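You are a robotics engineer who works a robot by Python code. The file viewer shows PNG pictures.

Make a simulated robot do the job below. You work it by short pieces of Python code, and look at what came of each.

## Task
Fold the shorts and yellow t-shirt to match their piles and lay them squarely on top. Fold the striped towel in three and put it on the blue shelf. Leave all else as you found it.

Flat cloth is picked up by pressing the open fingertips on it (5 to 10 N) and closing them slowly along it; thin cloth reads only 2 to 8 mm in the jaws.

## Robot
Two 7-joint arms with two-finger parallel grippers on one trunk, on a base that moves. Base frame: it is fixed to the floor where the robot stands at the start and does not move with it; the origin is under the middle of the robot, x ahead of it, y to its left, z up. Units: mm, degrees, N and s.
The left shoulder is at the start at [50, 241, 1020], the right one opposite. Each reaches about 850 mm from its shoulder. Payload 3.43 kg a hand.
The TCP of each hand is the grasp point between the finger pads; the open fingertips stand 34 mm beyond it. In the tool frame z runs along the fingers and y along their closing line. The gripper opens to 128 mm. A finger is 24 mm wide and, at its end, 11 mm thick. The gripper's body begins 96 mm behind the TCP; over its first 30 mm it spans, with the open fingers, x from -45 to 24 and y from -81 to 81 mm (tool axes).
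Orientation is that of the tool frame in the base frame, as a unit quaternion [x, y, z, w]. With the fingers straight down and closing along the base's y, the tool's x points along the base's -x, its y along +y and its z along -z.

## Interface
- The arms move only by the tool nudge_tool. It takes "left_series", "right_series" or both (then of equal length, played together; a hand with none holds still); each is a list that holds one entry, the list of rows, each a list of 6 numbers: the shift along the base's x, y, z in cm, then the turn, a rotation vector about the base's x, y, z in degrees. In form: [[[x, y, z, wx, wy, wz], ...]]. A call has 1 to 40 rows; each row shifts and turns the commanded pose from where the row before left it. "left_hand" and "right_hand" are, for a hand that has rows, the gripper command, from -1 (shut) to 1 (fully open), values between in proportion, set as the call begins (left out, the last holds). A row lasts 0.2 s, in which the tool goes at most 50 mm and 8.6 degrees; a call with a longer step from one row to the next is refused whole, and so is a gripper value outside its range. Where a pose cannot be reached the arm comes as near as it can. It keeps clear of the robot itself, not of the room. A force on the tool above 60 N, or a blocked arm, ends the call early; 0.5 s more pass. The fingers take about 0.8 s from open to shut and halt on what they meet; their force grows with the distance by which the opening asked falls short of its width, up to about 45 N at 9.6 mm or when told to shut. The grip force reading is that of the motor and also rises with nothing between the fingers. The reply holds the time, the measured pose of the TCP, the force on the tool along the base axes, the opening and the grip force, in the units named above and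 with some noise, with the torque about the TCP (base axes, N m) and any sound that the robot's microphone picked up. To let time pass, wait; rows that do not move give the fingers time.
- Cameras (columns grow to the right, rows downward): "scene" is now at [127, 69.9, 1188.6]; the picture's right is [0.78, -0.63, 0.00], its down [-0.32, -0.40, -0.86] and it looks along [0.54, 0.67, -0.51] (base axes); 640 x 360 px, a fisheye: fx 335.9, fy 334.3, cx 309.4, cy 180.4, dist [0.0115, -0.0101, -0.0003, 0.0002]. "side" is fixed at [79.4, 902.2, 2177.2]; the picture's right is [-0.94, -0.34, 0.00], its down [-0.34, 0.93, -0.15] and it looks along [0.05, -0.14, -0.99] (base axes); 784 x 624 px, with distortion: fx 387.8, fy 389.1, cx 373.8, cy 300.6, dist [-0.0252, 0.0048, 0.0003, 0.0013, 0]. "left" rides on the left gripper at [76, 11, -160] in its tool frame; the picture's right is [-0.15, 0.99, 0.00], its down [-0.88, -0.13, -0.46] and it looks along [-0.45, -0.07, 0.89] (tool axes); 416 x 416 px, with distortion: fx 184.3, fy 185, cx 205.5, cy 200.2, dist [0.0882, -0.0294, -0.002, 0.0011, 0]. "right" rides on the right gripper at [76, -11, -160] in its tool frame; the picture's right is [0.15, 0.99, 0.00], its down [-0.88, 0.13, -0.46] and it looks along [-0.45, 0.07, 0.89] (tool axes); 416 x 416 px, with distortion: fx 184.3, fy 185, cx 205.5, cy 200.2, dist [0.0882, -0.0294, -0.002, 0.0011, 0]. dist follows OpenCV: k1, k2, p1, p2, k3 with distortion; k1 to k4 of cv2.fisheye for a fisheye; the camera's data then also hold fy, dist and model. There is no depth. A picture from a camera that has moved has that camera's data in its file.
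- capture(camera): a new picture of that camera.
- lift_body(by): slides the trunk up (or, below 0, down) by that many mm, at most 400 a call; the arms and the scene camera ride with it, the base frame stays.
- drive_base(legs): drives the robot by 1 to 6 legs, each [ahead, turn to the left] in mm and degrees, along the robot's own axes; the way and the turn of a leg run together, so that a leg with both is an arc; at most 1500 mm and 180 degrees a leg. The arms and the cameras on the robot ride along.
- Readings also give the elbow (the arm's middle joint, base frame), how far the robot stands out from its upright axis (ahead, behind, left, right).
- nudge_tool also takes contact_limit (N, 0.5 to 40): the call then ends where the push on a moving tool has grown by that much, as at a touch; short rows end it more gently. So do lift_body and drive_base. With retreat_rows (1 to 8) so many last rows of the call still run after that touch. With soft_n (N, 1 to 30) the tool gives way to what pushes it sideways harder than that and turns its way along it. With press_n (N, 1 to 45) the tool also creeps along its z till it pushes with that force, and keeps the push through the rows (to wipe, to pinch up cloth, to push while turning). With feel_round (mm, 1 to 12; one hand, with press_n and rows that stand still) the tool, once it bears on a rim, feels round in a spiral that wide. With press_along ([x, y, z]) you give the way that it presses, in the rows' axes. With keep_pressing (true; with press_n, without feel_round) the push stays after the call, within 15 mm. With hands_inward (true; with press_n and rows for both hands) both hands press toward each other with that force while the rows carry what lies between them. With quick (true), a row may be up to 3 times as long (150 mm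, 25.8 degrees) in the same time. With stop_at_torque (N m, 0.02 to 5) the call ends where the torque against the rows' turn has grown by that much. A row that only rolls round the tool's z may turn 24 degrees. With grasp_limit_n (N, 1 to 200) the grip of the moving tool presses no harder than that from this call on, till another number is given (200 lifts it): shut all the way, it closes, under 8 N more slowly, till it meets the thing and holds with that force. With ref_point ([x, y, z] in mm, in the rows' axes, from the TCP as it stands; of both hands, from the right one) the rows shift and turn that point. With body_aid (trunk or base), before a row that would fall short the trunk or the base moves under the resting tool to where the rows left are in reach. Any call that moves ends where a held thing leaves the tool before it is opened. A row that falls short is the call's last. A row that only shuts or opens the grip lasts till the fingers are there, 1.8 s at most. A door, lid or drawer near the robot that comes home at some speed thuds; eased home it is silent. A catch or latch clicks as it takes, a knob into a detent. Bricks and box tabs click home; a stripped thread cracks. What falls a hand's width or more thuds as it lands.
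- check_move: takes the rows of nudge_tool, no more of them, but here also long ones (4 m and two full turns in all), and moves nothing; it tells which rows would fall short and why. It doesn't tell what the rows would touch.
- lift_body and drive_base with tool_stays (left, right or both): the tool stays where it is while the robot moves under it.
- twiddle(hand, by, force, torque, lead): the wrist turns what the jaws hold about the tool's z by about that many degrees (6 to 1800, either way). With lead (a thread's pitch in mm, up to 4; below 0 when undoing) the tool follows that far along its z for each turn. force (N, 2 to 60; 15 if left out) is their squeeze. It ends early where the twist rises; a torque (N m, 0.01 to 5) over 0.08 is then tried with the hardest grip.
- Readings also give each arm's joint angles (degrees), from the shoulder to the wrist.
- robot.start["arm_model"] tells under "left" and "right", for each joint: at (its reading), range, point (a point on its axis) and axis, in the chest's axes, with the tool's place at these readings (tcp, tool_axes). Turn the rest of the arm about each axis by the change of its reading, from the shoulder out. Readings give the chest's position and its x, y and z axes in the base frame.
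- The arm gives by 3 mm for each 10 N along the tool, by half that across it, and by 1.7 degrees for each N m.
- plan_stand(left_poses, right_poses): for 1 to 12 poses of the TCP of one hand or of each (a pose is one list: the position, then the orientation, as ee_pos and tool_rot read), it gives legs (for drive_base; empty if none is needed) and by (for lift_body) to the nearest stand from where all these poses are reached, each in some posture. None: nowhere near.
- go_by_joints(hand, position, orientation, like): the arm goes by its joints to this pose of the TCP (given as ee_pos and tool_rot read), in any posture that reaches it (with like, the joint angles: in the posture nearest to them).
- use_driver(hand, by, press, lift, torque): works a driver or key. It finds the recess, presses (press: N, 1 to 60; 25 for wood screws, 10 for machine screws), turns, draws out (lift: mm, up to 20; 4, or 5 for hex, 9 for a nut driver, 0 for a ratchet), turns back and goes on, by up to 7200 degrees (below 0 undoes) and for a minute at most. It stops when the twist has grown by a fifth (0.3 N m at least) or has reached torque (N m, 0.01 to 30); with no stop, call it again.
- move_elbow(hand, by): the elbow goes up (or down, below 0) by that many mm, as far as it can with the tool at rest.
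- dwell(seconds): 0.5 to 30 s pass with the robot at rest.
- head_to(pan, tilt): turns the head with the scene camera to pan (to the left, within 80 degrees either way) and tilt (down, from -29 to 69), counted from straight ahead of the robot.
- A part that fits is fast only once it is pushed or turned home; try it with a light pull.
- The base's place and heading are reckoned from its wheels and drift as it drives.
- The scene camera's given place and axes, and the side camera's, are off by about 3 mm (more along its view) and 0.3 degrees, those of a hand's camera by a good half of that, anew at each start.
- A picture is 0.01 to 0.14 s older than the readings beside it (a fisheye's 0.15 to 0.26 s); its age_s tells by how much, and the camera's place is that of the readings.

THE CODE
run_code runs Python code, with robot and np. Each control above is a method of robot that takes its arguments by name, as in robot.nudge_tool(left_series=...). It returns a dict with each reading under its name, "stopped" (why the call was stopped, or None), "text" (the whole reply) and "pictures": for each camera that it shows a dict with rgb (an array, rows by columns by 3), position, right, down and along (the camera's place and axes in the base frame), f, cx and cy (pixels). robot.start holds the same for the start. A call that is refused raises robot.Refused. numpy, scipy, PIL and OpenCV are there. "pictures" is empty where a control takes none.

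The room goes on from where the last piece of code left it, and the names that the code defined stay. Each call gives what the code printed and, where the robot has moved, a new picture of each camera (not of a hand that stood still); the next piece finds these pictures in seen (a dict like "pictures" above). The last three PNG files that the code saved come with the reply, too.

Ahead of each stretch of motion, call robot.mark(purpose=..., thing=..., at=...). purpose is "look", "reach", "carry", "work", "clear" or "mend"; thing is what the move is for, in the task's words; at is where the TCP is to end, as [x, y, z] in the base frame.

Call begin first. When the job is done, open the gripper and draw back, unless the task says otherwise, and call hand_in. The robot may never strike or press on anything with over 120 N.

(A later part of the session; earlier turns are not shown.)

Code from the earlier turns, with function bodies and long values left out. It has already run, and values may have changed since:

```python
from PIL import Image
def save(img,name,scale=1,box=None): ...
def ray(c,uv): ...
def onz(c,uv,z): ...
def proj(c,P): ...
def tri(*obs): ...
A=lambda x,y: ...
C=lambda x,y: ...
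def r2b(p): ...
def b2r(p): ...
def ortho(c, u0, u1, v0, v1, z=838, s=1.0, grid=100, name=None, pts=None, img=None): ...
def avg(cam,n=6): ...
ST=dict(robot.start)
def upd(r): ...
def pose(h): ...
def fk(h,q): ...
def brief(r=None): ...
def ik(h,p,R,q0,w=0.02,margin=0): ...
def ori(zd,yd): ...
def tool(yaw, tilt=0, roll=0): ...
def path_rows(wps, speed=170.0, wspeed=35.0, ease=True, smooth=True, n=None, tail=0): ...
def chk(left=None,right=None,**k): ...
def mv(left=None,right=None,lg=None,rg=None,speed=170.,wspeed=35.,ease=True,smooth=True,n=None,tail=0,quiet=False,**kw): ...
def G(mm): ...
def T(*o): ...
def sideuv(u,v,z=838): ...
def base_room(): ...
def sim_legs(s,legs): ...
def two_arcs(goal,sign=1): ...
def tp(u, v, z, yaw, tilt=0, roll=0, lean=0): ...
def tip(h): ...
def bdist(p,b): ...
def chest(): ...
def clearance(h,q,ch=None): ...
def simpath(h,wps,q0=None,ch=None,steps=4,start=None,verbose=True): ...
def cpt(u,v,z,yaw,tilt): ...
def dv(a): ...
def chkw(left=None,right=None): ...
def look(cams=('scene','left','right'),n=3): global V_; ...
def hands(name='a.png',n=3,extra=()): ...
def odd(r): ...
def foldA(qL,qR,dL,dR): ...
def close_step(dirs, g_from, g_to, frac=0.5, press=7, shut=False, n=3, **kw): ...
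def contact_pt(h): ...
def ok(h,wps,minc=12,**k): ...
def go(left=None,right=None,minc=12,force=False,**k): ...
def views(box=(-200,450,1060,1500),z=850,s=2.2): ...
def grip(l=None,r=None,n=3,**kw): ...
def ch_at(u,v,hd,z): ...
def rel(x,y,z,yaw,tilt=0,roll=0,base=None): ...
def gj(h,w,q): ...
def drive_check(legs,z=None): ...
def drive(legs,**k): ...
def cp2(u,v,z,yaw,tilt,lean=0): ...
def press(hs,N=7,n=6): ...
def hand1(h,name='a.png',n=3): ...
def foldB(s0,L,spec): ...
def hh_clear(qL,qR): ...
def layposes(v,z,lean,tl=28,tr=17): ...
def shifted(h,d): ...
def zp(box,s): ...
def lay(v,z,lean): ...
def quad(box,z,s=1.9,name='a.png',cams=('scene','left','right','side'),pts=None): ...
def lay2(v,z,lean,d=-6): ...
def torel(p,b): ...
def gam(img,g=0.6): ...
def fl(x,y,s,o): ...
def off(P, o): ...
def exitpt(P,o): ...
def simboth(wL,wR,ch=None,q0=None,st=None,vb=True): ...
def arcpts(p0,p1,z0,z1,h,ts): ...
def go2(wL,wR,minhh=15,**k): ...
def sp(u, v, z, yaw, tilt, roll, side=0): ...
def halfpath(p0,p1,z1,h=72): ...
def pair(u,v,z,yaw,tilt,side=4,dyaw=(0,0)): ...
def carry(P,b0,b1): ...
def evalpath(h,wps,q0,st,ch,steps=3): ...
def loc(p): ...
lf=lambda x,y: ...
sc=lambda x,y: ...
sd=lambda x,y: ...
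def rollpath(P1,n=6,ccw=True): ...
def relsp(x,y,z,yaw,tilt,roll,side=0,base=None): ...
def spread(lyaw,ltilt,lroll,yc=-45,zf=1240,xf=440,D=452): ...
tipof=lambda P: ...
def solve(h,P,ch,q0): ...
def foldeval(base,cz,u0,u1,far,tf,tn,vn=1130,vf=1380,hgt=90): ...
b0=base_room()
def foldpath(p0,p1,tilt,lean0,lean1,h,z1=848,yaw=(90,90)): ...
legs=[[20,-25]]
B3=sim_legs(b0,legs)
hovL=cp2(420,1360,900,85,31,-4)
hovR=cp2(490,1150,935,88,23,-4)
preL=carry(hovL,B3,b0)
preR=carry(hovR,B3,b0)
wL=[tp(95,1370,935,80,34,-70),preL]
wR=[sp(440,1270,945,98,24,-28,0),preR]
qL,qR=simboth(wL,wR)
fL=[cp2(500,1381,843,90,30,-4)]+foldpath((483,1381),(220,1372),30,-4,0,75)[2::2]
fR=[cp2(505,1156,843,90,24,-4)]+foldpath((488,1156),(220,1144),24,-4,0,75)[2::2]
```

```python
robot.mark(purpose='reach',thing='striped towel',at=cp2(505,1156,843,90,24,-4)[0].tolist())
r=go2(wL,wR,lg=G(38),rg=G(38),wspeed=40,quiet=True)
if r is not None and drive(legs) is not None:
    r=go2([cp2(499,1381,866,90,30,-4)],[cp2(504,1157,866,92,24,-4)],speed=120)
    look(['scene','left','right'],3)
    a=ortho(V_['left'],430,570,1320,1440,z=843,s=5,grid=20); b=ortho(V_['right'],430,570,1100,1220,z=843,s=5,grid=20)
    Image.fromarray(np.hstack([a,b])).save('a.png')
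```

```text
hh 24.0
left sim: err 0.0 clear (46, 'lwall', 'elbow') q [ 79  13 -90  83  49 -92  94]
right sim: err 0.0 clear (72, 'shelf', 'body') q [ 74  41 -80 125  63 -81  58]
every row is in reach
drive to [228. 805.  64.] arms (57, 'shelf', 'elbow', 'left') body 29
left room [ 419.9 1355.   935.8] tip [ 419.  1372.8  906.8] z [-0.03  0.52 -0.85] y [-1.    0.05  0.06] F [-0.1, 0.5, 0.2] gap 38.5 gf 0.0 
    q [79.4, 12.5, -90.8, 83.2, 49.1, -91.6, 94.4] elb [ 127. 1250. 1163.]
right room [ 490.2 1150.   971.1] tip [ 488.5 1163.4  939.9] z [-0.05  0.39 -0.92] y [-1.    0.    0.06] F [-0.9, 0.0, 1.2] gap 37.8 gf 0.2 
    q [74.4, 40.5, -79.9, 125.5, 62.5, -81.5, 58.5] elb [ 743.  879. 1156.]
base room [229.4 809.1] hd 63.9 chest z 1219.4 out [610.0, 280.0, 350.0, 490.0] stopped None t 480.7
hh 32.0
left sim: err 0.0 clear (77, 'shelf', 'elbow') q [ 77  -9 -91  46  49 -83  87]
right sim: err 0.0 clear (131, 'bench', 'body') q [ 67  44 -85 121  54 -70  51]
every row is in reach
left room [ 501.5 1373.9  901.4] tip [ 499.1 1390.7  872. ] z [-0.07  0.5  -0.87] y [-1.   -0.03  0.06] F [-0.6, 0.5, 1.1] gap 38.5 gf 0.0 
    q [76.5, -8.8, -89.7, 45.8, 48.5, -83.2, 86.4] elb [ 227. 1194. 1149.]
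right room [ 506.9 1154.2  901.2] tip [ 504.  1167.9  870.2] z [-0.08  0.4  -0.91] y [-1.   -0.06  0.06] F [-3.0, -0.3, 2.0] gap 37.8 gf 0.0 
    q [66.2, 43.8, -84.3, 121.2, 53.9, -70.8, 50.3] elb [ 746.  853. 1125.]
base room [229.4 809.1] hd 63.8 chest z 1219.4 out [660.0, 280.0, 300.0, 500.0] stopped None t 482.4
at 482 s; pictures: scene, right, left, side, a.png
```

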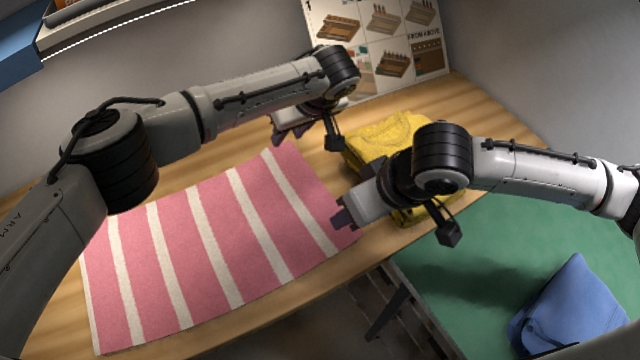

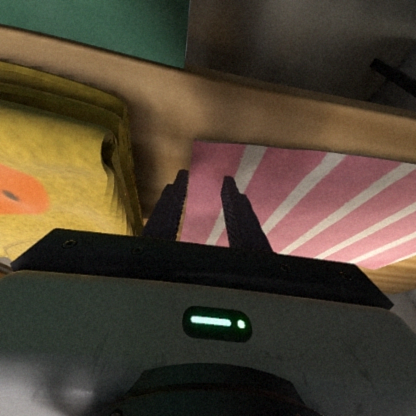

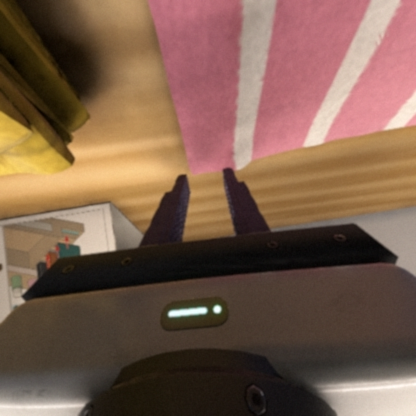

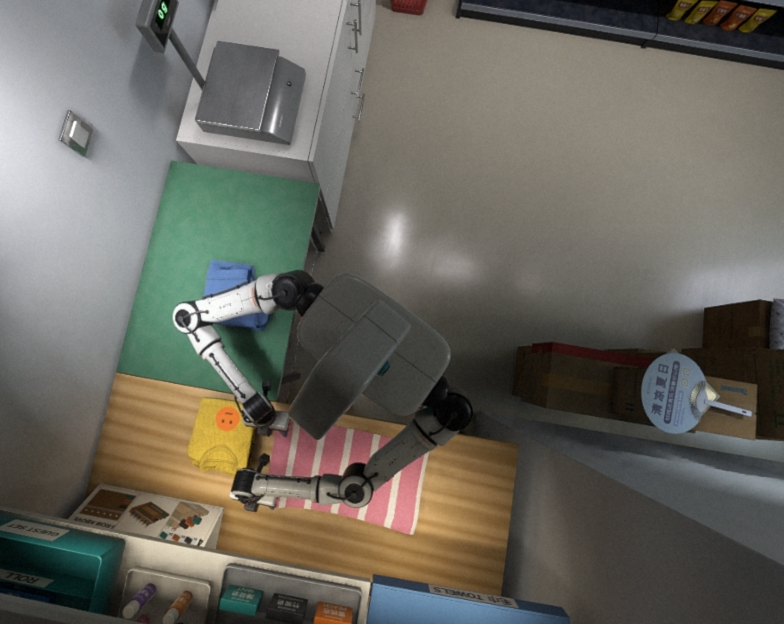

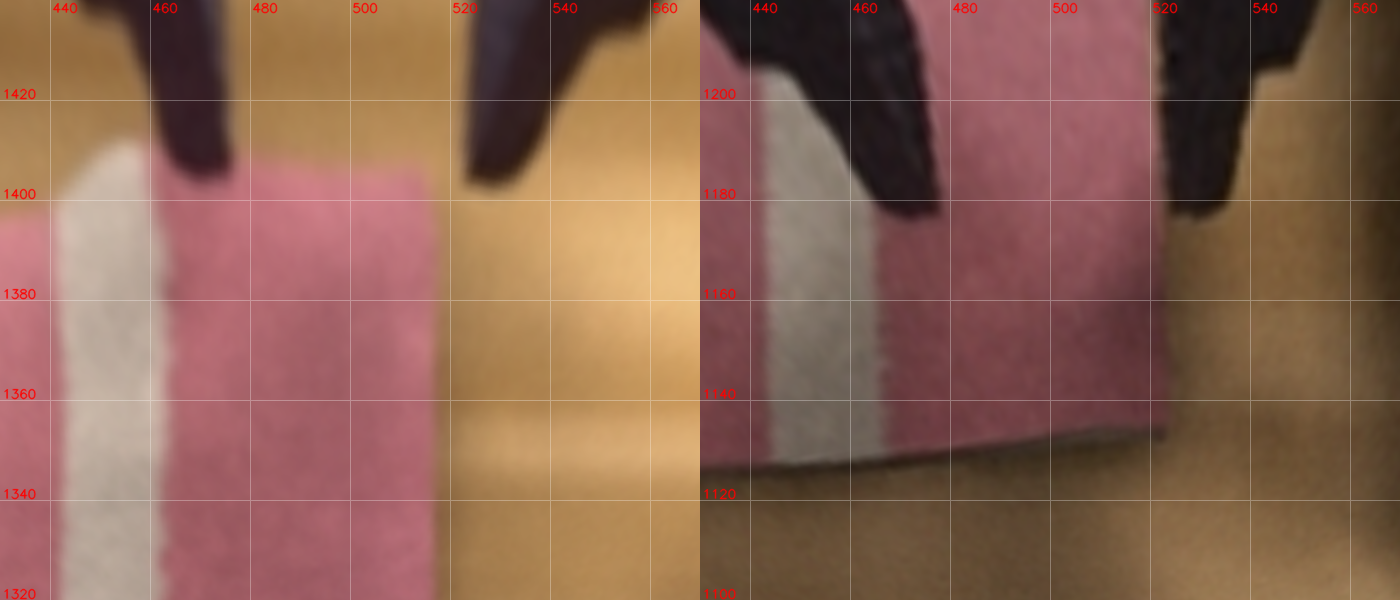

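```python
r=go2([cp2(502,1381,845,90,30,-4)],[cp2(507.5,1154,845,91,24,-4)],speed=50,quiet=True)
r=press(['left','right'],7,5); print(contact_pt('left').round(1),contact_pt('right').round(1))
dd={'left':180,'right':181}
r=close_step(dd,38,25); r=close_step(dd,25,13); r=close_step(dd,13,3,shut=True,n=6,grasp_limit_n=35)
brief(); print(contact_pt('left').round(1),contact_pt('right').round(1))
hands(n=2)
```

```text
hh 35.0
left sim: err 0.0 clear (81, 'card', 'body') q [ 75 -11 -91  42  48 -80  86]
right sim: err 0.0 clear (110, 'bench', 'body') q [ 64  44 -86 120  51 -69  51]
every row is in reach
[ 502.1 1381.2  841.5] [ 507.1 1153.8  841.5]
left room [ 489.2 1373.4  877.7] tip [ 486.9 1390.8  848.6] z [-0.07  0.51 -0.86] y [-1.   -0.03  0.06] F [2.6, 0.7, 7.5] gap 4.0 gf 32.2 
    q [73.7, -6.2, -90.5, 49.4, 45.6, -82.1, 88.5] elb [ 214. 1198. 1134.]
right room [ 493.  1150.9  878.4] tip [ 490.4 1164.9  847.5] z [-0.08  0.41 -0.91] y [-1.   -0.04  0.07] F [0.6, 1.3, 5.0] gap 4.0 gf 42.7 
    q [62.7, 41.6, -85.4, 120.7, 48.5, -70.4, 53.8] elb [ 738.  858. 1109.]
base room [229.4 809.1] hd 63.9 chest z 1219.4 out [650.0, 280.0, 300.0, 490.0] stopped None t 489.2
[ 486.9 1380.5  842.4] [ 490.5 1153.9  842.6]
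at 489 s; pictures: scene, right, left, side, a.png
```

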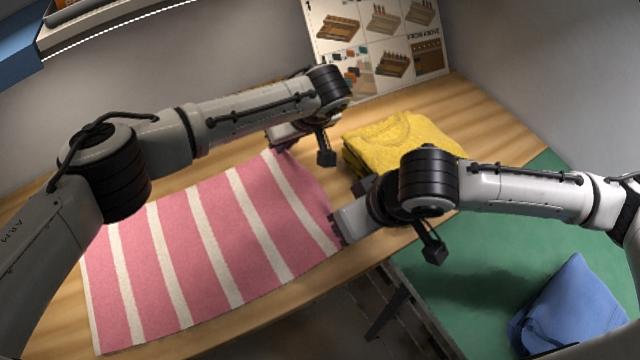

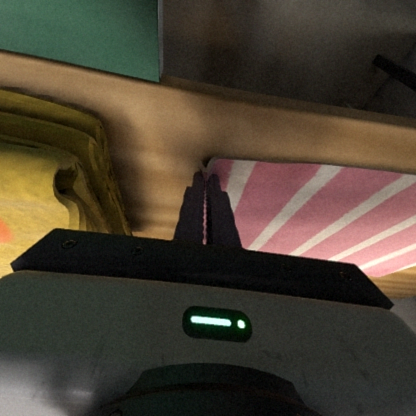

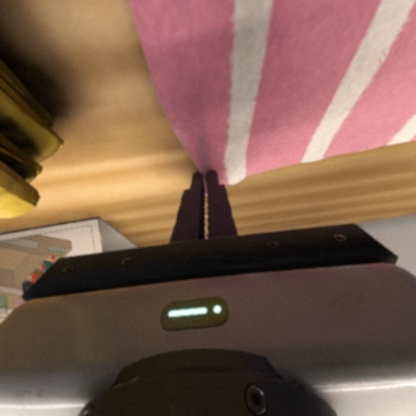

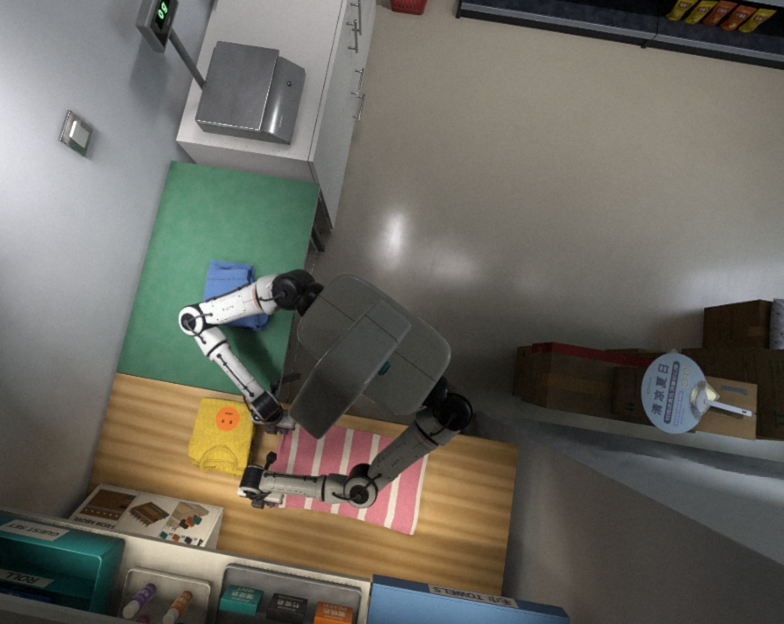

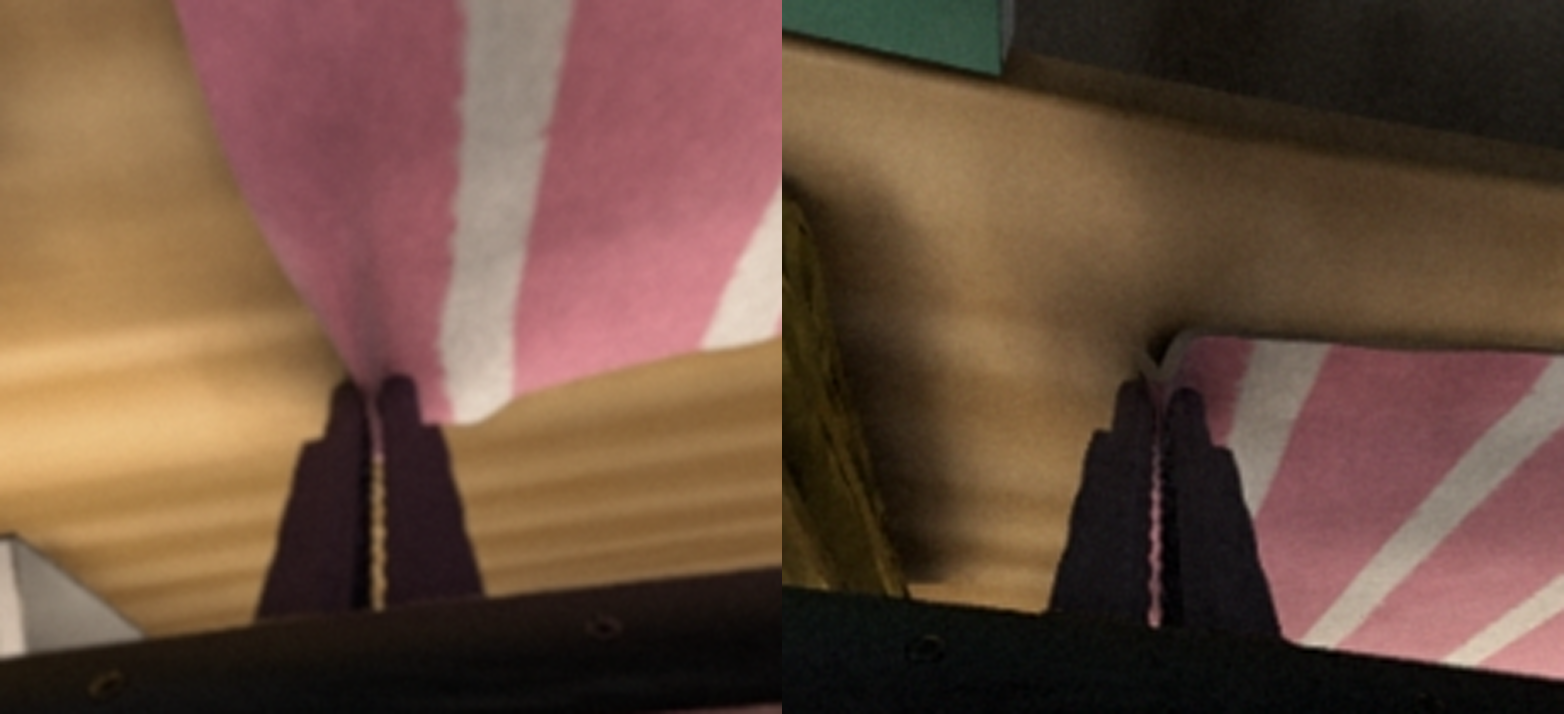

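```python
fL=foldpath((487,1381),(221,1371),30,-4,2,78,z1=852); fR=foldpath((490,1154),(221,1144),24,-4,2,78,z1=852)
robot.mark(purpose='work',thing='striped towel',at=fR[-1][0].tolist())
r=go2(fL,fR,speed=110)
look(['scene','left','right','side'],3)
ortho(V_['scene'],-60,600,1040,1460,z=845,s=2,grid=50,name='a.png')
a=ortho(V_['left'],130,400,1240,1440,z=846,s=2.8,grid=20); b=ortho(V_['right'],130,400,1080,1280,z=846,s=2.8,grid=20)
Image.fromarray(np.hstack([a,b])).save('b.png')
```

```text
hh 35.0
left sim: err 0.0 clear (43, 'shelf', 'elbow') q [ 69  52 -90 115  41 -81  96]
right sim: err 0.0 clear (120, 'bench', 'body') q [ 65 -12 -97 103  41 -96  88]
every row is in reach
left off by 3.9 mm 0.8 deg
left room [ 217.8 1365.6  884.3] tip [ 218.8 1382.3  854.7] z [ 0.03  0.49 -0.87] y [-1.    0.01 -0.02] F [0.0, -0.3, 1.3] gap 4.0 gf 32.3 
    q [67.6, 51.6, -88.2, 114.5, 41.1, -81.3, 94.6] elb [ -85. 1233. 1140.]
right room [ 218.9 1141.4  885.8] tip [ 220.  1155.2  854.7] z [ 0.03  0.4  -0.91] y [-1.    0.01 -0.03] F [-2.0, 0.5, 0.4] gap 4.0 gf 42.0 
    q [64.2, -12.5, -96.8, 102.3, 41.3, -95.6, 87.5] elb [ 511. 1023. 1087.]
base room [229.5 809.1] hd 63.8 chest z 1219.1 out [520.0, 280.0, 530.0, 300.0] stopped None t 493.2
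at 493 s; pictures: scene, right, left, side, a.png, b.png
```

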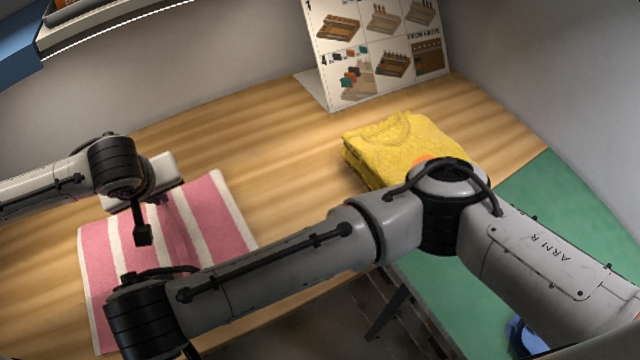

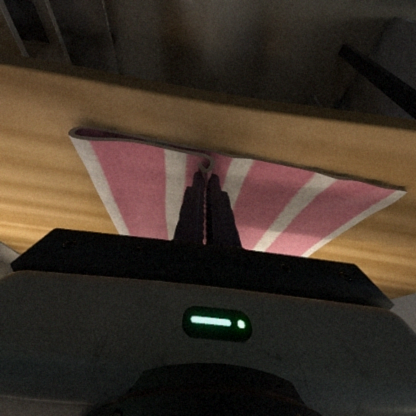

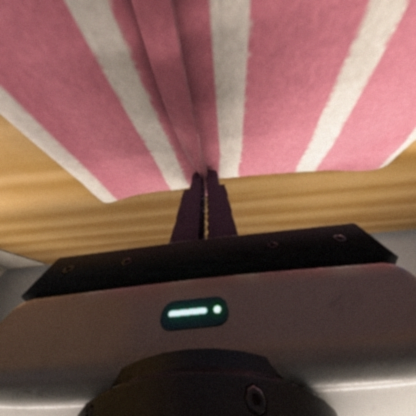

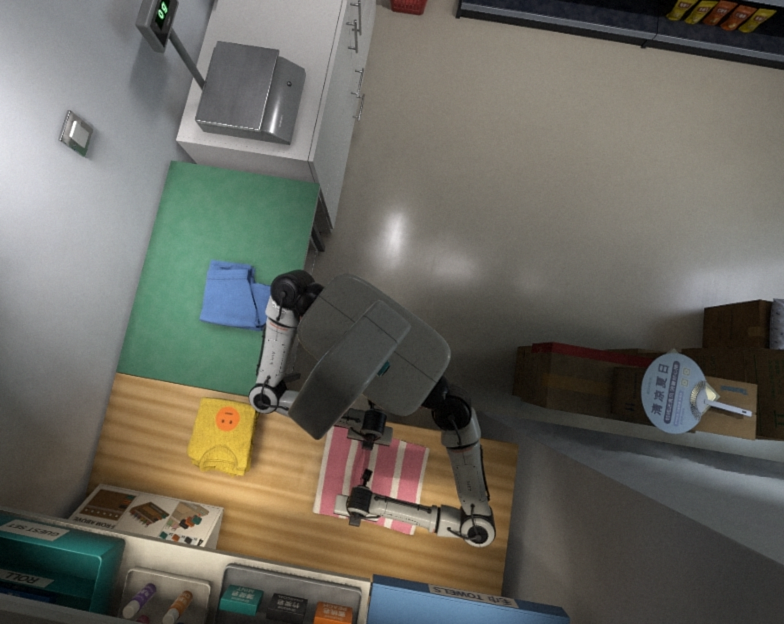

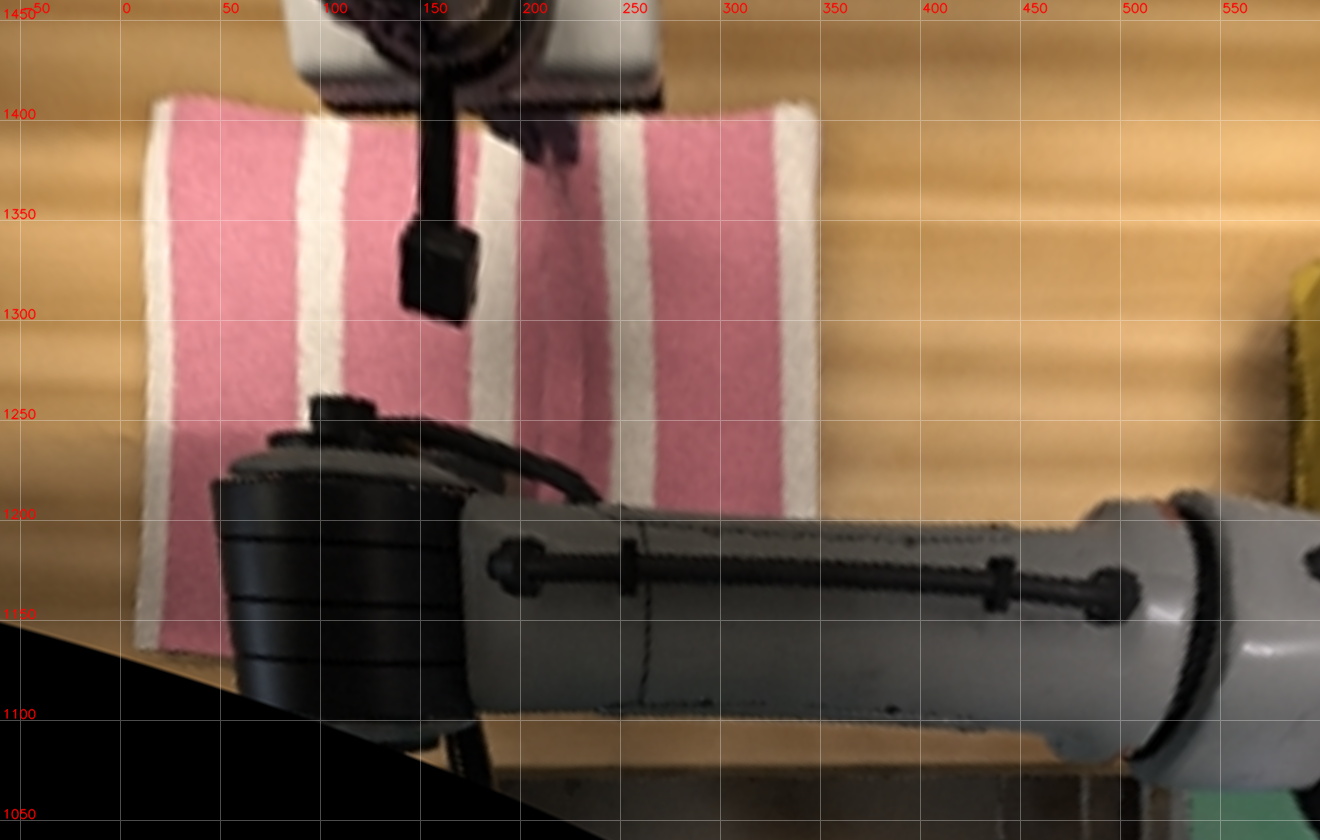

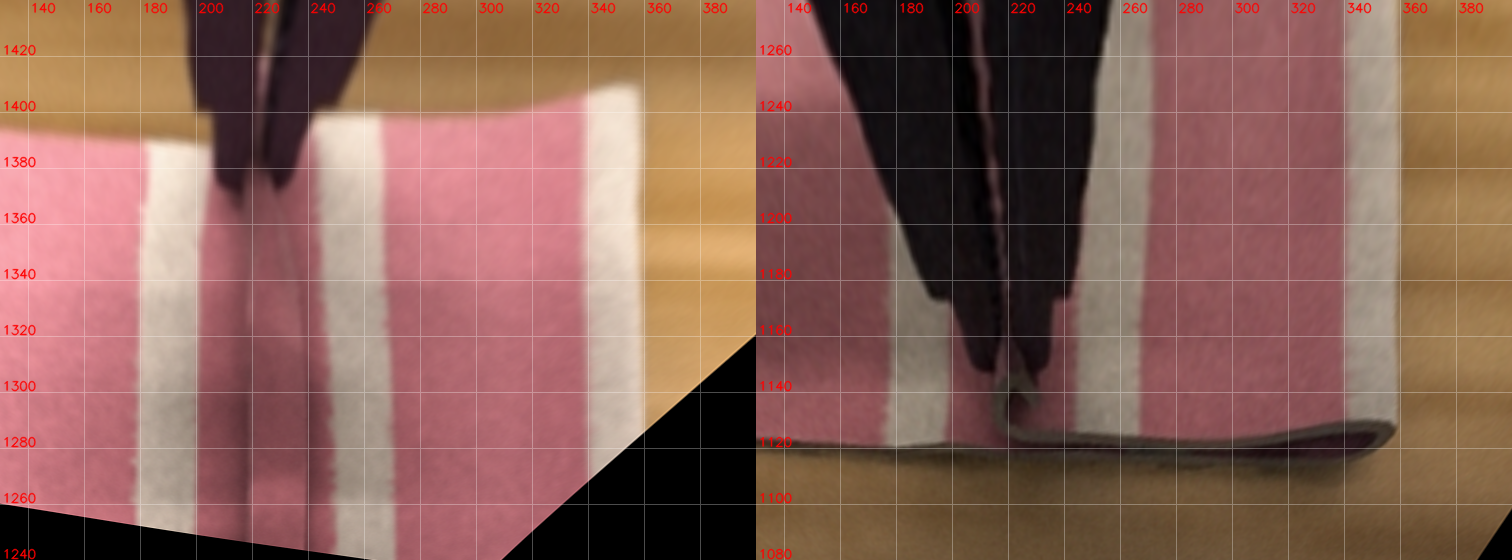

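```python
wL=[cp2(200,1371,852,90,30,0),cp2(178,1371,856,90,30,0),cp2(150,1365,885,90,30,0)]
wR=[cp2(201,1144,852,90,24,0),cp2(182,1144,856,90,24,0),cp2(178,1146,890,90,24,0)]
robot.mark(purpose='clear',thing='striped towel',at=wR[-1][0].tolist())
simboth(wL,wR); t=chkw(wL,wR)
if 'every row' in t:
    grip(l=20,r=20,n=3)
    r=go2(wL,wR,speed=60)
    look(['scene','left','right','side'],3)
    ortho(V_['scene'],-60,600,1040,1460,z=845,s=2,grid=50,name='a.png')
    a=ortho(V_['left'],130,400,1240,1440,z=846,s=2.8,grid=20); b=ortho(V_['right'],130,400,1080,1280,z=846,s=2.8,grid=20)
    Image.fromarray(np.hstack([a,b])).save('b.png')
```

```text
left q [ 68  54 -89 117  40 -82  95] err 0.0 elb [ -96. 1229. 1144.] (80, 'shelf', 'elbow')
right q [ 64 -14 -97 101  41 -94  87] err 0.0 elb [ 500. 1025. 1086.] (119, 'bench', 'body')
   hh 36.0 dist 230
left q [ 68  58 -89 119  41 -81  93] err 0.0 elb [-116. 1219. 1151.] (83, 'shelf', 'elbow')
right q [ 63 -18 -96  98  41 -95  88] err 0.0 elb [ 481. 1027. 1087.] (124, 'bench', 'body')
   hh 35.0 dist 230
left q [ 70  65 -87 125  44 -82  91] err 0.0 elb [-145. 1204. 1169.] (82, 'shelf', 'wrist')
right q [ 66 -19 -92  99  44 -99  87] err 0.0 elb [ 476. 1033. 1101.] (133, 'bench', 'body')
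   hh 26.0 dist 225
right hand would fall short: row 2, 3 (row 2: the arm would meet the robot's body; short by 13.0 mm and 0.0 degrees; no clear posture reaches the last pose from here; it does with the base -200.0 mm ahead and 0.0 to the left and the trunk moved by -150.0; it does with the tool turned by [-12.0, 8.0, 4.0] degrees about the base axes; with body_aid the robot looks for a place from which the rows are in reach)
at 493 s; pictures: scene, side
```

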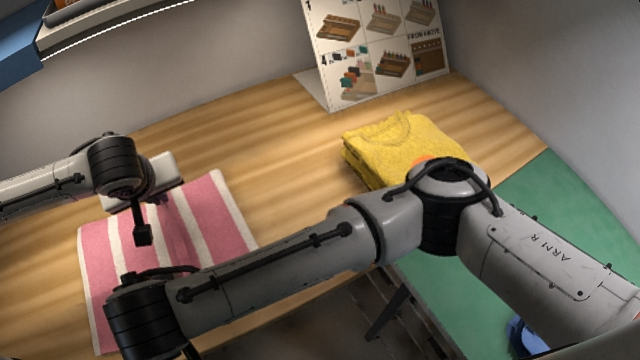

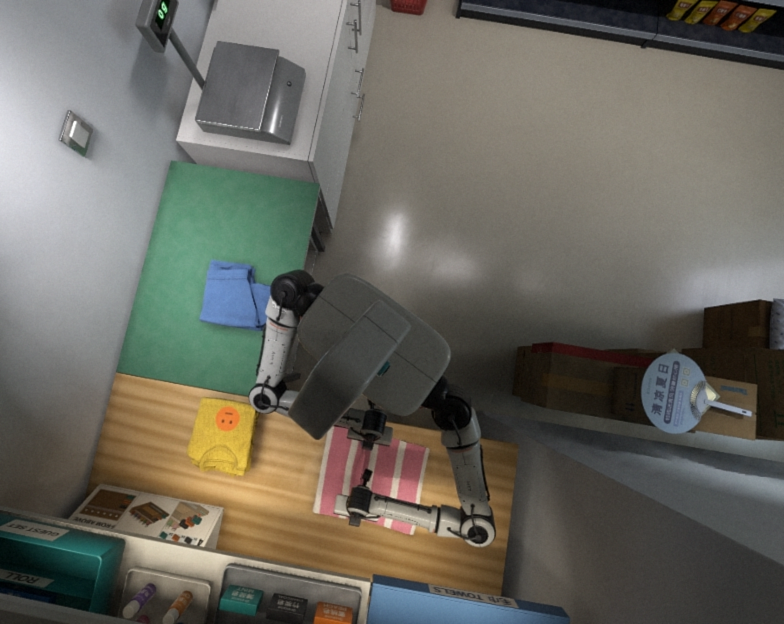

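```python
wR=[cp2(201,1144,853,90,23,-4),cp2(180,1144,857,90,22,-9),cp2(176,1146,890,90,21,-10)]
wL=[cp2(200,1371,852,90,30,-2),cp2(178,1371,856,90,30,-4),cp2(150,1375,885,90,29,-2)]
simboth(wL,wR); t=chkw(wL,wR)
if 'every row' in t:
    grip(l=20,r=20,n=3)
    r=go2(wL,wR,speed=60)
    look(['scene','left','right','side'],3)
    ortho(V_['scene'],-60,600,1040,1460,z=845,s=2,grid=50,name='a.png')
    a=ortho(V_['left'],130,400,1240,1440,z=846,s=2.8,grid=20); b=ortho(V_['right'],130,400,1080,1280,z=846,s=2.8,grid=20)
    Image.fromarray(np.hstack([a,b])).save('b.png')
```

```text
left q [ 68  52 -89 116  41 -85  95] err 0.0 elb [ -87. 1233. 1143.] (79, 'shelf', 'elbow')
right q [ 63 -11 -95 103  42 -91  86] err 0.0 elb [ 518. 1020. 1082.] (119, 'bench', 'body')
   hh 33.0 dist 230
left q [ 69  55 -89 117  41 -86  95] err 0.0 elb [ -99. 1228. 1148.] (79, 'shelf', 'elbow')
right q [ 62 -11 -93 103  43 -87  84] err 0.0 elb [ 519. 1018. 1078.] (117, 'bench', 'body')
   hh 30.0 dist 229
left q [ 71  63 -87 121  46 -84  89] err 0.0 elb [-135. 1211. 1168.] (69, 'shelf', 'wrist')
right q [ 65 -11 -89 104  47 -89  83] err 0.0 elb [ 517. 1025. 1091.] (122, 'bench', 'body')
   hh 34.0 dist 233
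every row is in reach
hh 30.0
left sim: err 0.0 clear (69, 'shelf', 'wrist') q [ 71  63 -87 121  46 -84  89]
right sim: err 0.0 clear (117, 'bench', 'body') q [ 65 -11 -89 104  47 -89  83]
every row is in reach
left room [ 151.1 1368.8  920. ] tip [ 149.9 1385.3  890.3] z [-0.04  0.49 -0.87] y [-1.   -0.02  0.03] F [-0.1, 1.2, -0.6] gap 20.2 gf 0.1 
    q [71.2, 62.7, -87.1, 121.4, 46.0, -83.5, 89.6] elb [-135. 1212. 1169.]
right room [ 182.6 1145.5  925.3] tip [ 176.9 1157.3  894. ] z [-0.17  0.35 -0.92] y [-0.99 -0.06  0.16] F [-0.8, 0.0, 1.1] gap 19.8 gf 0.1 
    q [64.8, -11.6, -89.1, 103.3, 47.2, -89.5, 82.6] elb [ 516. 1025. 1092.]
base room [229.4 809.1] hd 63.8 chest z 1219.9 out [500.0, 280.0, 570.0, 300.0] stopped None t 496.7
at 497 s; pictures: scene, right, left, side, a.png, b.png
```

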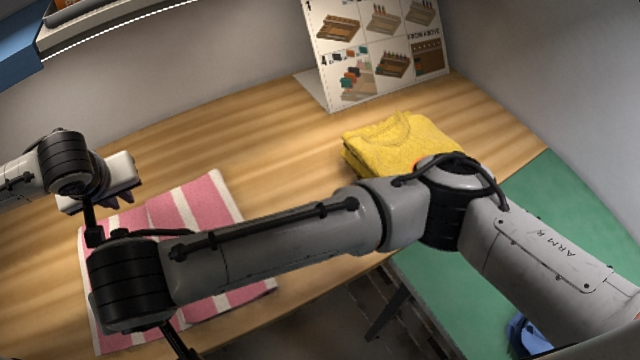

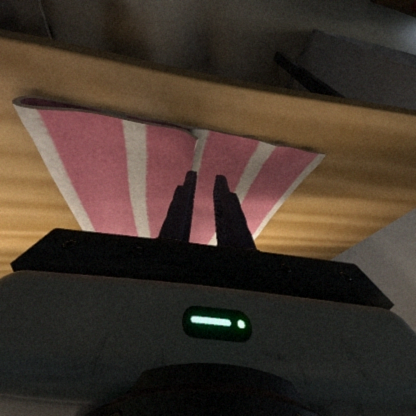

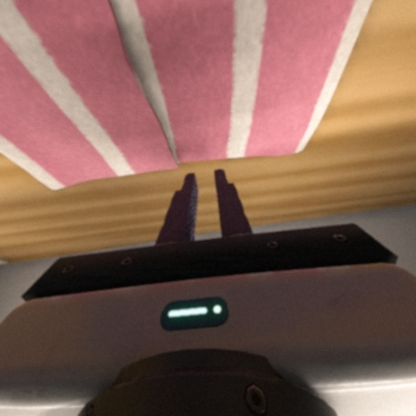

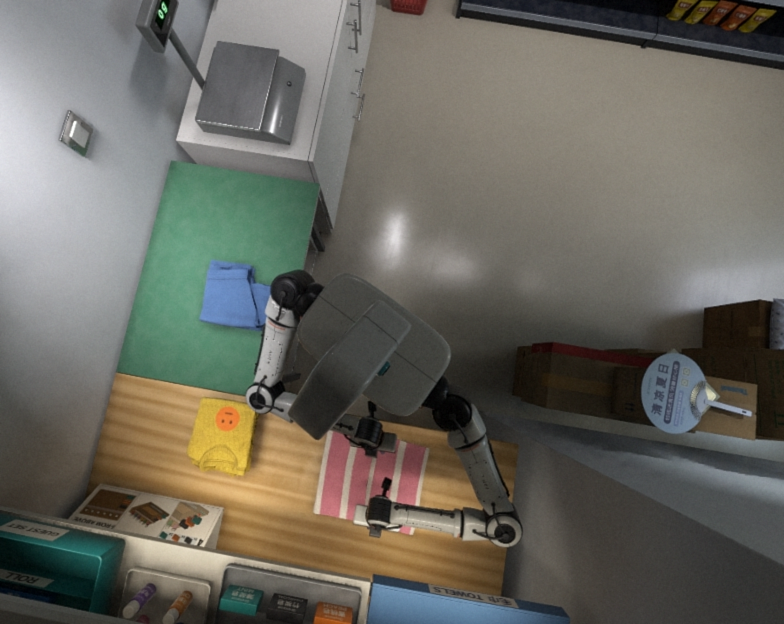

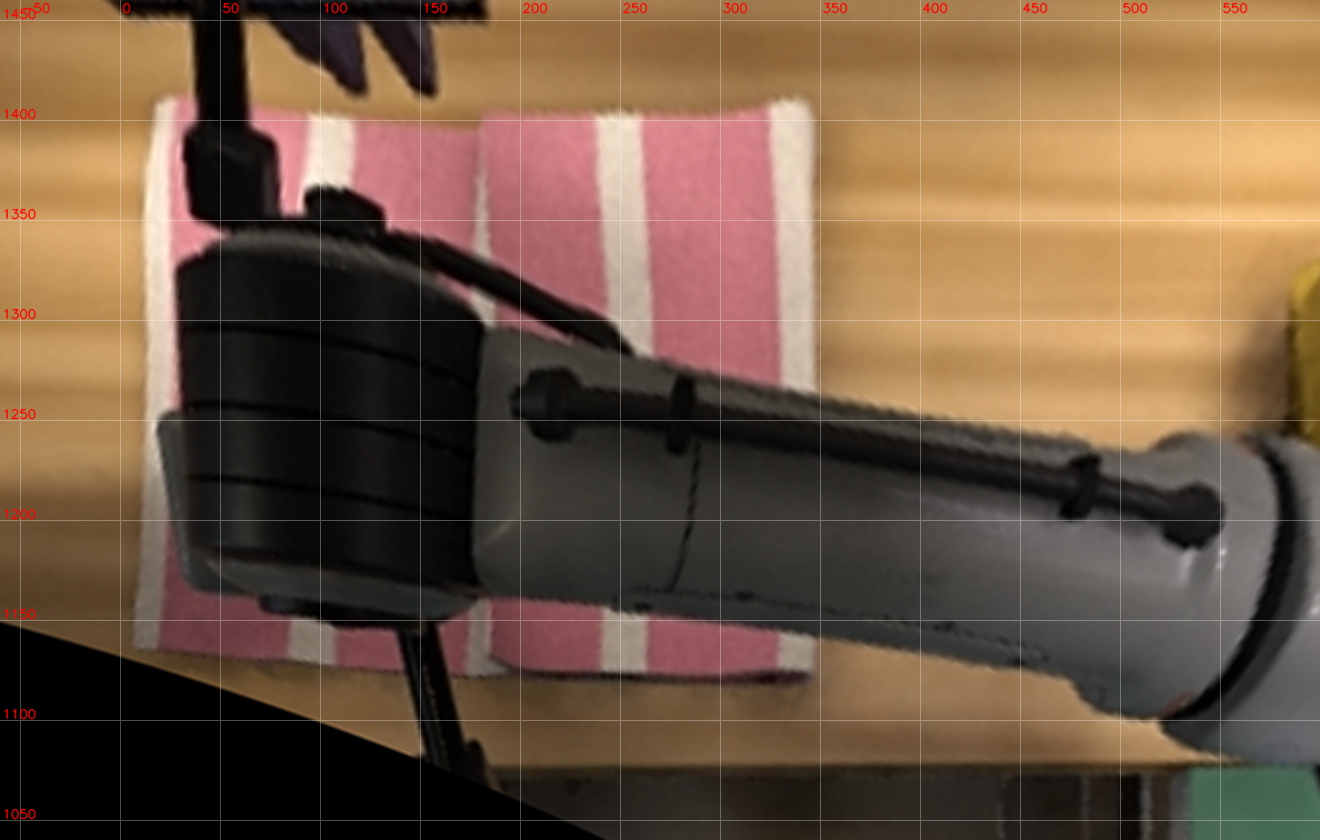

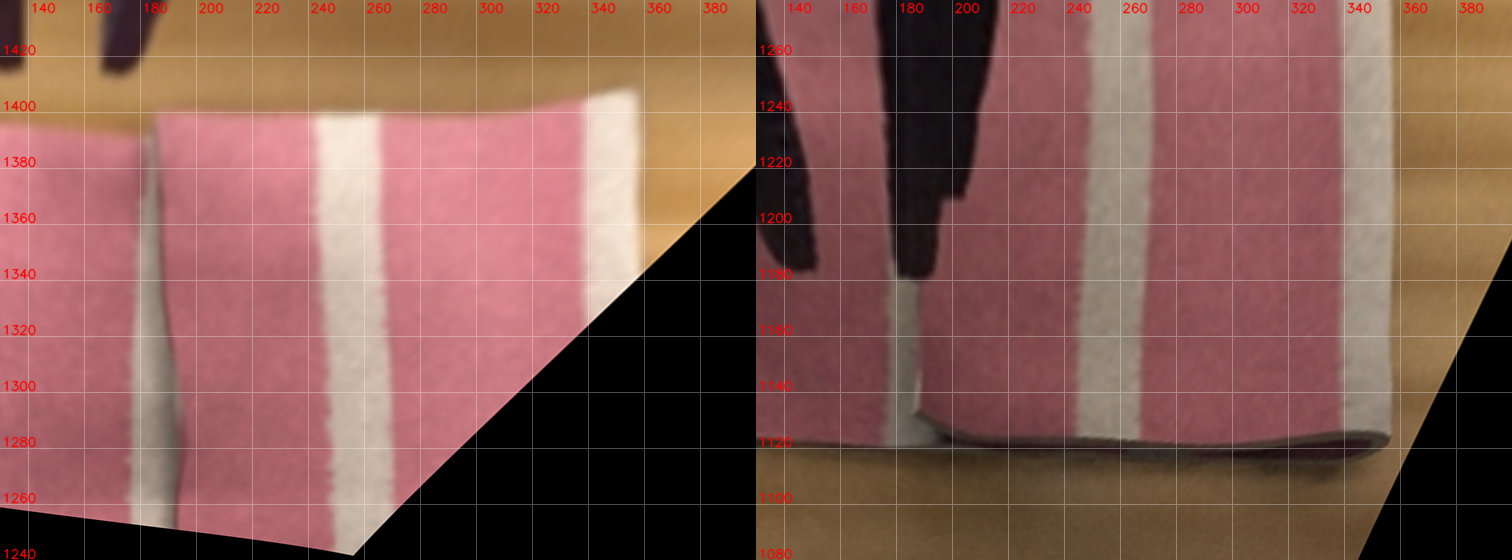

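```python
b0=base_room(); legs=[[-18,35]]; B4=sim_legs(b0,legs); print(B4)
qL=np.array(ST['left_joint angles']); qR=np.array(ST['right_joint angles'])
for t in np.linspace(0.25,1,4):
    ch=ch_at(*sim_legs(b0,[[legs[0][0]*t,legs[0][1]*t]]),1219)
    qL=simpath('left',[pose('left')],q0=qL,ch=ch,steps=2); qR=simpath('right',[pose('right')],q0=qR,ch=ch,steps=2); print(hh_clear(qL,qR))
ch=ch_at(*B4,1219)
wL=[cp2(20,1350,895,90,28,0),cp2(-20,1200,895,90,25,3),cp2(22,1157,866,88,24,4)]
wR=[cp2(210,1200,905,90,25,-4),cp2(190,1350,895,90,29,0),cp2(30,1388,866,88,30,4)]
qq=simboth(wL,wR,ch=ch,q0=(qL,qR))
fL=[cp2(23,1157,843,88,24,4)]+foldpath((40,1157),(312,1144),24,4,-2,78)[2::2]+[cp2(340,1144,845,90,22,4)]
fR=[cp2(30,1388,843,88,30,4)]+foldpath((47,1388),(312,1374),30,4,-2,78)[2::2]+[cp2(340,1374,845,90,30,4)]
qq=simboth(fL,fR,ch=ch,q0=qq,st=(wL[-1],wR[-1]))
```

```text
[226.67154505 791.60015102  98.8       ]
left q [ 73  49 -87 112  47 -84  85] err 0.0 elb [-133. 1192. 1157.] (70, 'shelf', 'wrist')
right q [ 65  -4 -87 109  46 -93  88] err 0.0 elb [ 518. 1058. 1088.] (150, 'bench', 'body')
33.0
left q [ 75  35 -88 102  47 -82  80] err 0.0 elb [-126. 1164. 1150.] (70, 'shelf', 'wrist')
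right q [ 64   4 -86 115  45 -95  94] err 0.0 elb [ 516. 1090. 1085.] (150, 'bench', 'body')
33.0
left q [ 76  22 -88  92  48 -79  74] err 0.0 elb [-114. 1131. 1148.] (70, 'shelf', 'wrist')
right q [ 63  12 -84 121  44 -98  99] err 0.0 elb [ 511. 1122. 1082.] (150, 'bench', 'body')
33.0
left q [ 76   9 -89  80  50 -76  67] err 0.0 elb [ -96. 1096. 1147.] (70, 'shelf', 'wrist')
right q [  62   20  -82  127   44 -101  104] err 0.0 elb [ 502. 1152. 1080.] (150, 'bench', 'body')
33.0
left q [ 76  33 -86  96  55 -71  58] err 0.0 elb [-210. 1041. 1157.] (72, 'shelf', 'wrist')
right q [  66   23  -81  124   45 -103  100] err 0.0 elb [ 518. 1160. 1103.] (153, 'bench', 'body')
   hh 84.0 dist 248
left q [ 73  57 -87 128  54 -73  66] err 0.0 elb [-292.  943. 1165.] (50, 'lwall', 'elbow')
right q [ 71  17 -82  93  44 -90  82] err 0.0 elb [ 485. 1173. 1125.] (86, 'shelf', 'wrist')
   hh 96.0 dist 256
left q [ 68  53 -90 134  46 -75  74] err 0.0 elb [-281.  954. 1143.] (64, 'lwall', 'elbow')
right q [ 76 -23 -90  33  48 -75  75] err 7.2 elb [ 278. 1122. 1151.] (76, 'shelf', 'wrist')
   hh 37.0 dist 226
left q [ 65  52 -92 132  42 -73  74] err 0.0 elb [-278.  953. 1133.] (65, 'lwall', 'elbow')
right q [ 73 -23 -90  32  45 -73  75] err 10.3 elb [ 279. 1119. 1138.] (80, 'shelf', 'wrist')
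   hh 35.0 dist 226
left q [ 73  21 -86 129  52 -99  93] err 0.0 elb [-157. 1070. 1135.] (58, 'lwall', 'elbow')
right q [ 79   8 -86  79  49 -87  80] err 0.0 elb [ 436. 1182. 1161.] (51, 'shelf', 'wrist')
   hh 39.0 dist 226
left q [  72   -2  -90  111   50 -103   99] err 0.0 elb [ -33. 1099. 1124.] (149, 'lwall', 'elbow')
right q [ 76  30 -85  99  48 -82  79] err 0.0 elb [ 551. 1167. 1153.] (53, 'shelf', 'wrist')
   hh 38.0 dist 226
left q [ 67 -12 -97  97  44 -98 100] err 0.0 elb [  24. 1088. 1100.] (116, 'bench', 'body')
right q [ 70  39 -88 101  43 -73  78] err 0.0 elb [ 598. 1141. 1132.] (67, 'shelf', 'wrist')
   hh 38.0 dist 225
left q [ 66 -12 -95  96  44 -92  98] err 0.0 elb [  22. 1086. 1095.] (113, 'bench', 'body')
right q [ 71  39 -90 101  42 -78  79] err 0.0 elb [ 597. 1142. 1134.] (98, 'shelf', 'wrist')
   hh 33.0 dist 225
at 497 s; pictures: none, as the robot has not moved
```

```python
for legs in([[-12,38]],[[-12,41]],[[-25,42]]):
  B4=sim_legs(b0,legs); print(B4.round()); drive_check(legs)
  qL=np.array(ST['left_joint angles']); qR=np.array(ST['right_joint angles'])
  for t in np.linspace(0.25,1,4):
    ch=ch_at(*sim_legs(b0,[[legs[0][0]*t,legs[0][1]*t]]),1219)
    qL=simpath('left',[pose('left')],q0=qL,ch=ch,steps=2,verbose=False); qR=simpath('right',[pose('right')],q0=qR,ch=ch,steps=2,verbose=False)
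  wL=[cp2(20,1350,895,90,28,0),cp2(-20,1200,895,90,25,3),cp2(22,1157,843,88,24,4),cp2(170,1150,925,88,24,0),cp2(312,1144,852,90,24,-2),cp2(335,1144,843,90,22,-4)]
  wR=[cp2(210,1200,905,90,25,-4),cp2(190,1350,895,90,29,0),cp2(30,1386,843,88,33,3),cp2(170,1380,925,88,32,0),cp2(312,1374,852,90,31,-2),cp2(335,1374,843,90,30,-4)]
  eL=evalpath('left',wL,qL,pose('left'),ch); eR=evalpath('right',wR,qR,pose('right'),ch)
  print(' L',round(eL[0],1),eL[1],[q[[1,3]].round() for q in eL[3][2:]],'\n R',round(eR[0],1),eR[1],[q[[1,3]].round() for q in eR[3][2:]],[hh_clear(a,b) for a,b in zip(eL[3],eR[3])])
```

```text
[228. 797. 102.]
drive to [228. 797. 102.] arms (22, 'lwall', 'elbow', 'left') body 30
 L 0.0 (56, 'lwall', 'elbow') [array([ 49., 131.]), array([ 13., 125.]), array([-15.,  96.]), array([-21.,  87.])] 
 R 0.0 (61, 'shelf', 'wrist') [array([-18.,  41.]), array([16., 90.]), array([ 44., 107.]), array([ 49., 108.])] [np.float64(84.0), np.float64(96.0), np.float64(30.0), np.float64(32.0), np.float64(36.0), np.float64(33.0)]
[228. 797. 105.]
drive to [228. 797. 105.] arms (25, 'lwall', 'elbow', 'left') body 30
 L 0.0 (66, 'lwall', 'elbow') [array([ 46., 128.]), array([ 11., 123.]), array([-17.,  94.]), array([-23.,  85.])] 
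 R 0.0 (61, 'shelf', 'wrist') [array([-12.,  48.]), array([20., 94.]), array([ 48., 110.]), array([ 53., 110.])] [np.float64(84.0), np.float64(96.0), np.float64(30.0), np.float64(32.0), np.float64(36.0), np.float64(33.0)]
[227. 785. 106.]
drive to [227. 785. 106.] arms (25, 'lwall', 'elbow', 'left') body 32
 L 2.6 (73, 'shelf', 'wrist') [array([ 43., 125.]), array([ 10., 120.]), array([-18.,  92.]), array([-23.,  83.])] 
 R 0.0 (61, 'shelf', 'wrist') [array([-11.,  46.]), array([22., 92.]), array([ 49., 108.]), array([ 54., 109.])] [np.float64(84.0), np.float64(96.0), np.float64(30.0), np.float64(32.0), np.float64(36.0), np.float64(33.0)]
at 497 s; pictures: none, as the robot has not moved
```

```python
robot.mark(purpose='reach',thing='striped towel',at=cp2(22,1157,843,88,24,4)[0].tolist())
r=drive([[-12,38]],tool_stays='both')
if r is not None and abs(base_room()[2]-102)<4:
    wL=[cp2(30,1350,895,90,28,0),cp2(-5,1205,895,90,25,3),cp2(22,1157,866,88,24,4)]
    wR=[cp2(205,1195,905,90,25,-4),cp2(190,1350,895,90,30,0),cp2(30,1386,866,88,33,3)]
    r=go2(wL,wR,lg=G(38),rg=G(38),speed=150)
    look(['scene','left','right'],3)
    a=ortho(V_['left'],-40,100,1100,1220,z=843,s=5,grid=20); b=ortho(V_['right'],-40,100,1320,1440,z=843,s=5,grid=20)
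    Image.fromarray(np.hstack([a,b])).save('a.png')
```

```text
drive to [228. 797. 102.] arms (22, 'lwall', 'elbow', 'left') body 30
left room [ 154.1 1369.7  920. ] tip [ 152.9 1386.1  890.2] z [-0.04  0.48 -0.88] y [-1.   -0.01  0.03] F [-0.4, 0.0, 0.8] gap 20.2 gf 0.0 
    q [76.9, 5.6, -89.3, 77.0, 50.7, -74.8, 64.7] elb [ -87. 1090. 1149.]
right room [ 184.2 1145.6  925.3] tip [ 178.3 1157.4  894. ] z [-0.17  0.35 -0.92] y [-0.98 -0.06  0.16] F [-0.7, -1.0, 1.1] gap 19.8 gf 0.1 
    q [61.0, 22.1, -82.1, 129.3, 43.2, -101.7, 107.3] elb [ 500. 1166. 1079.]
base room [230.9 795.3] hd 101.7 chest z 1219.4 out [610.0, 280.0, 310.0, 400.0] stopped None t 502.8
hh 30.0
left sim: err 0.0 clear (58, 'lwall', 'elbow') q [ 69  50 -91 132  47 -75  72]
right sim: err 0.0 clear (89, 'shelf', 'wrist') q [ 72 -18 -85  42  38 -80  80]
every row is in reach
left room [  19.5 1154.4  901.5] tip [  22.3 1168.2  870.6] z [ 0.08  0.41 -0.91] y [-1.    0.06 -0.06] F [0.5, 0.5, 1.2] gap 38.2 gf 0.0 
    q [67.6, 50.3, -89.8, 132.4, 46.3, -75.2, 71.7] elb [-277.  944. 1139.]
right room [  30.4 1377.   901.8] tip [  32.7 1395.4  873.3] z [ 0.07  0.54 -0.84] y [-1.    0.06 -0.04] F [-0.7, -0.5, 1.1] gap 37.8 gf 0.1 
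    q [72.6, -16.9, -85.5, 44.1, 38.6, -80.0, 79.9] elb [ 293. 1144. 1134.]
base room [230.9 795.3] hd 101.7 chest z 1219.8 out [640.0, 280.0, 530.0, 300.0] stopped None t 506.7
at 507 s; pictures: scene, right, left, side, a.png
```

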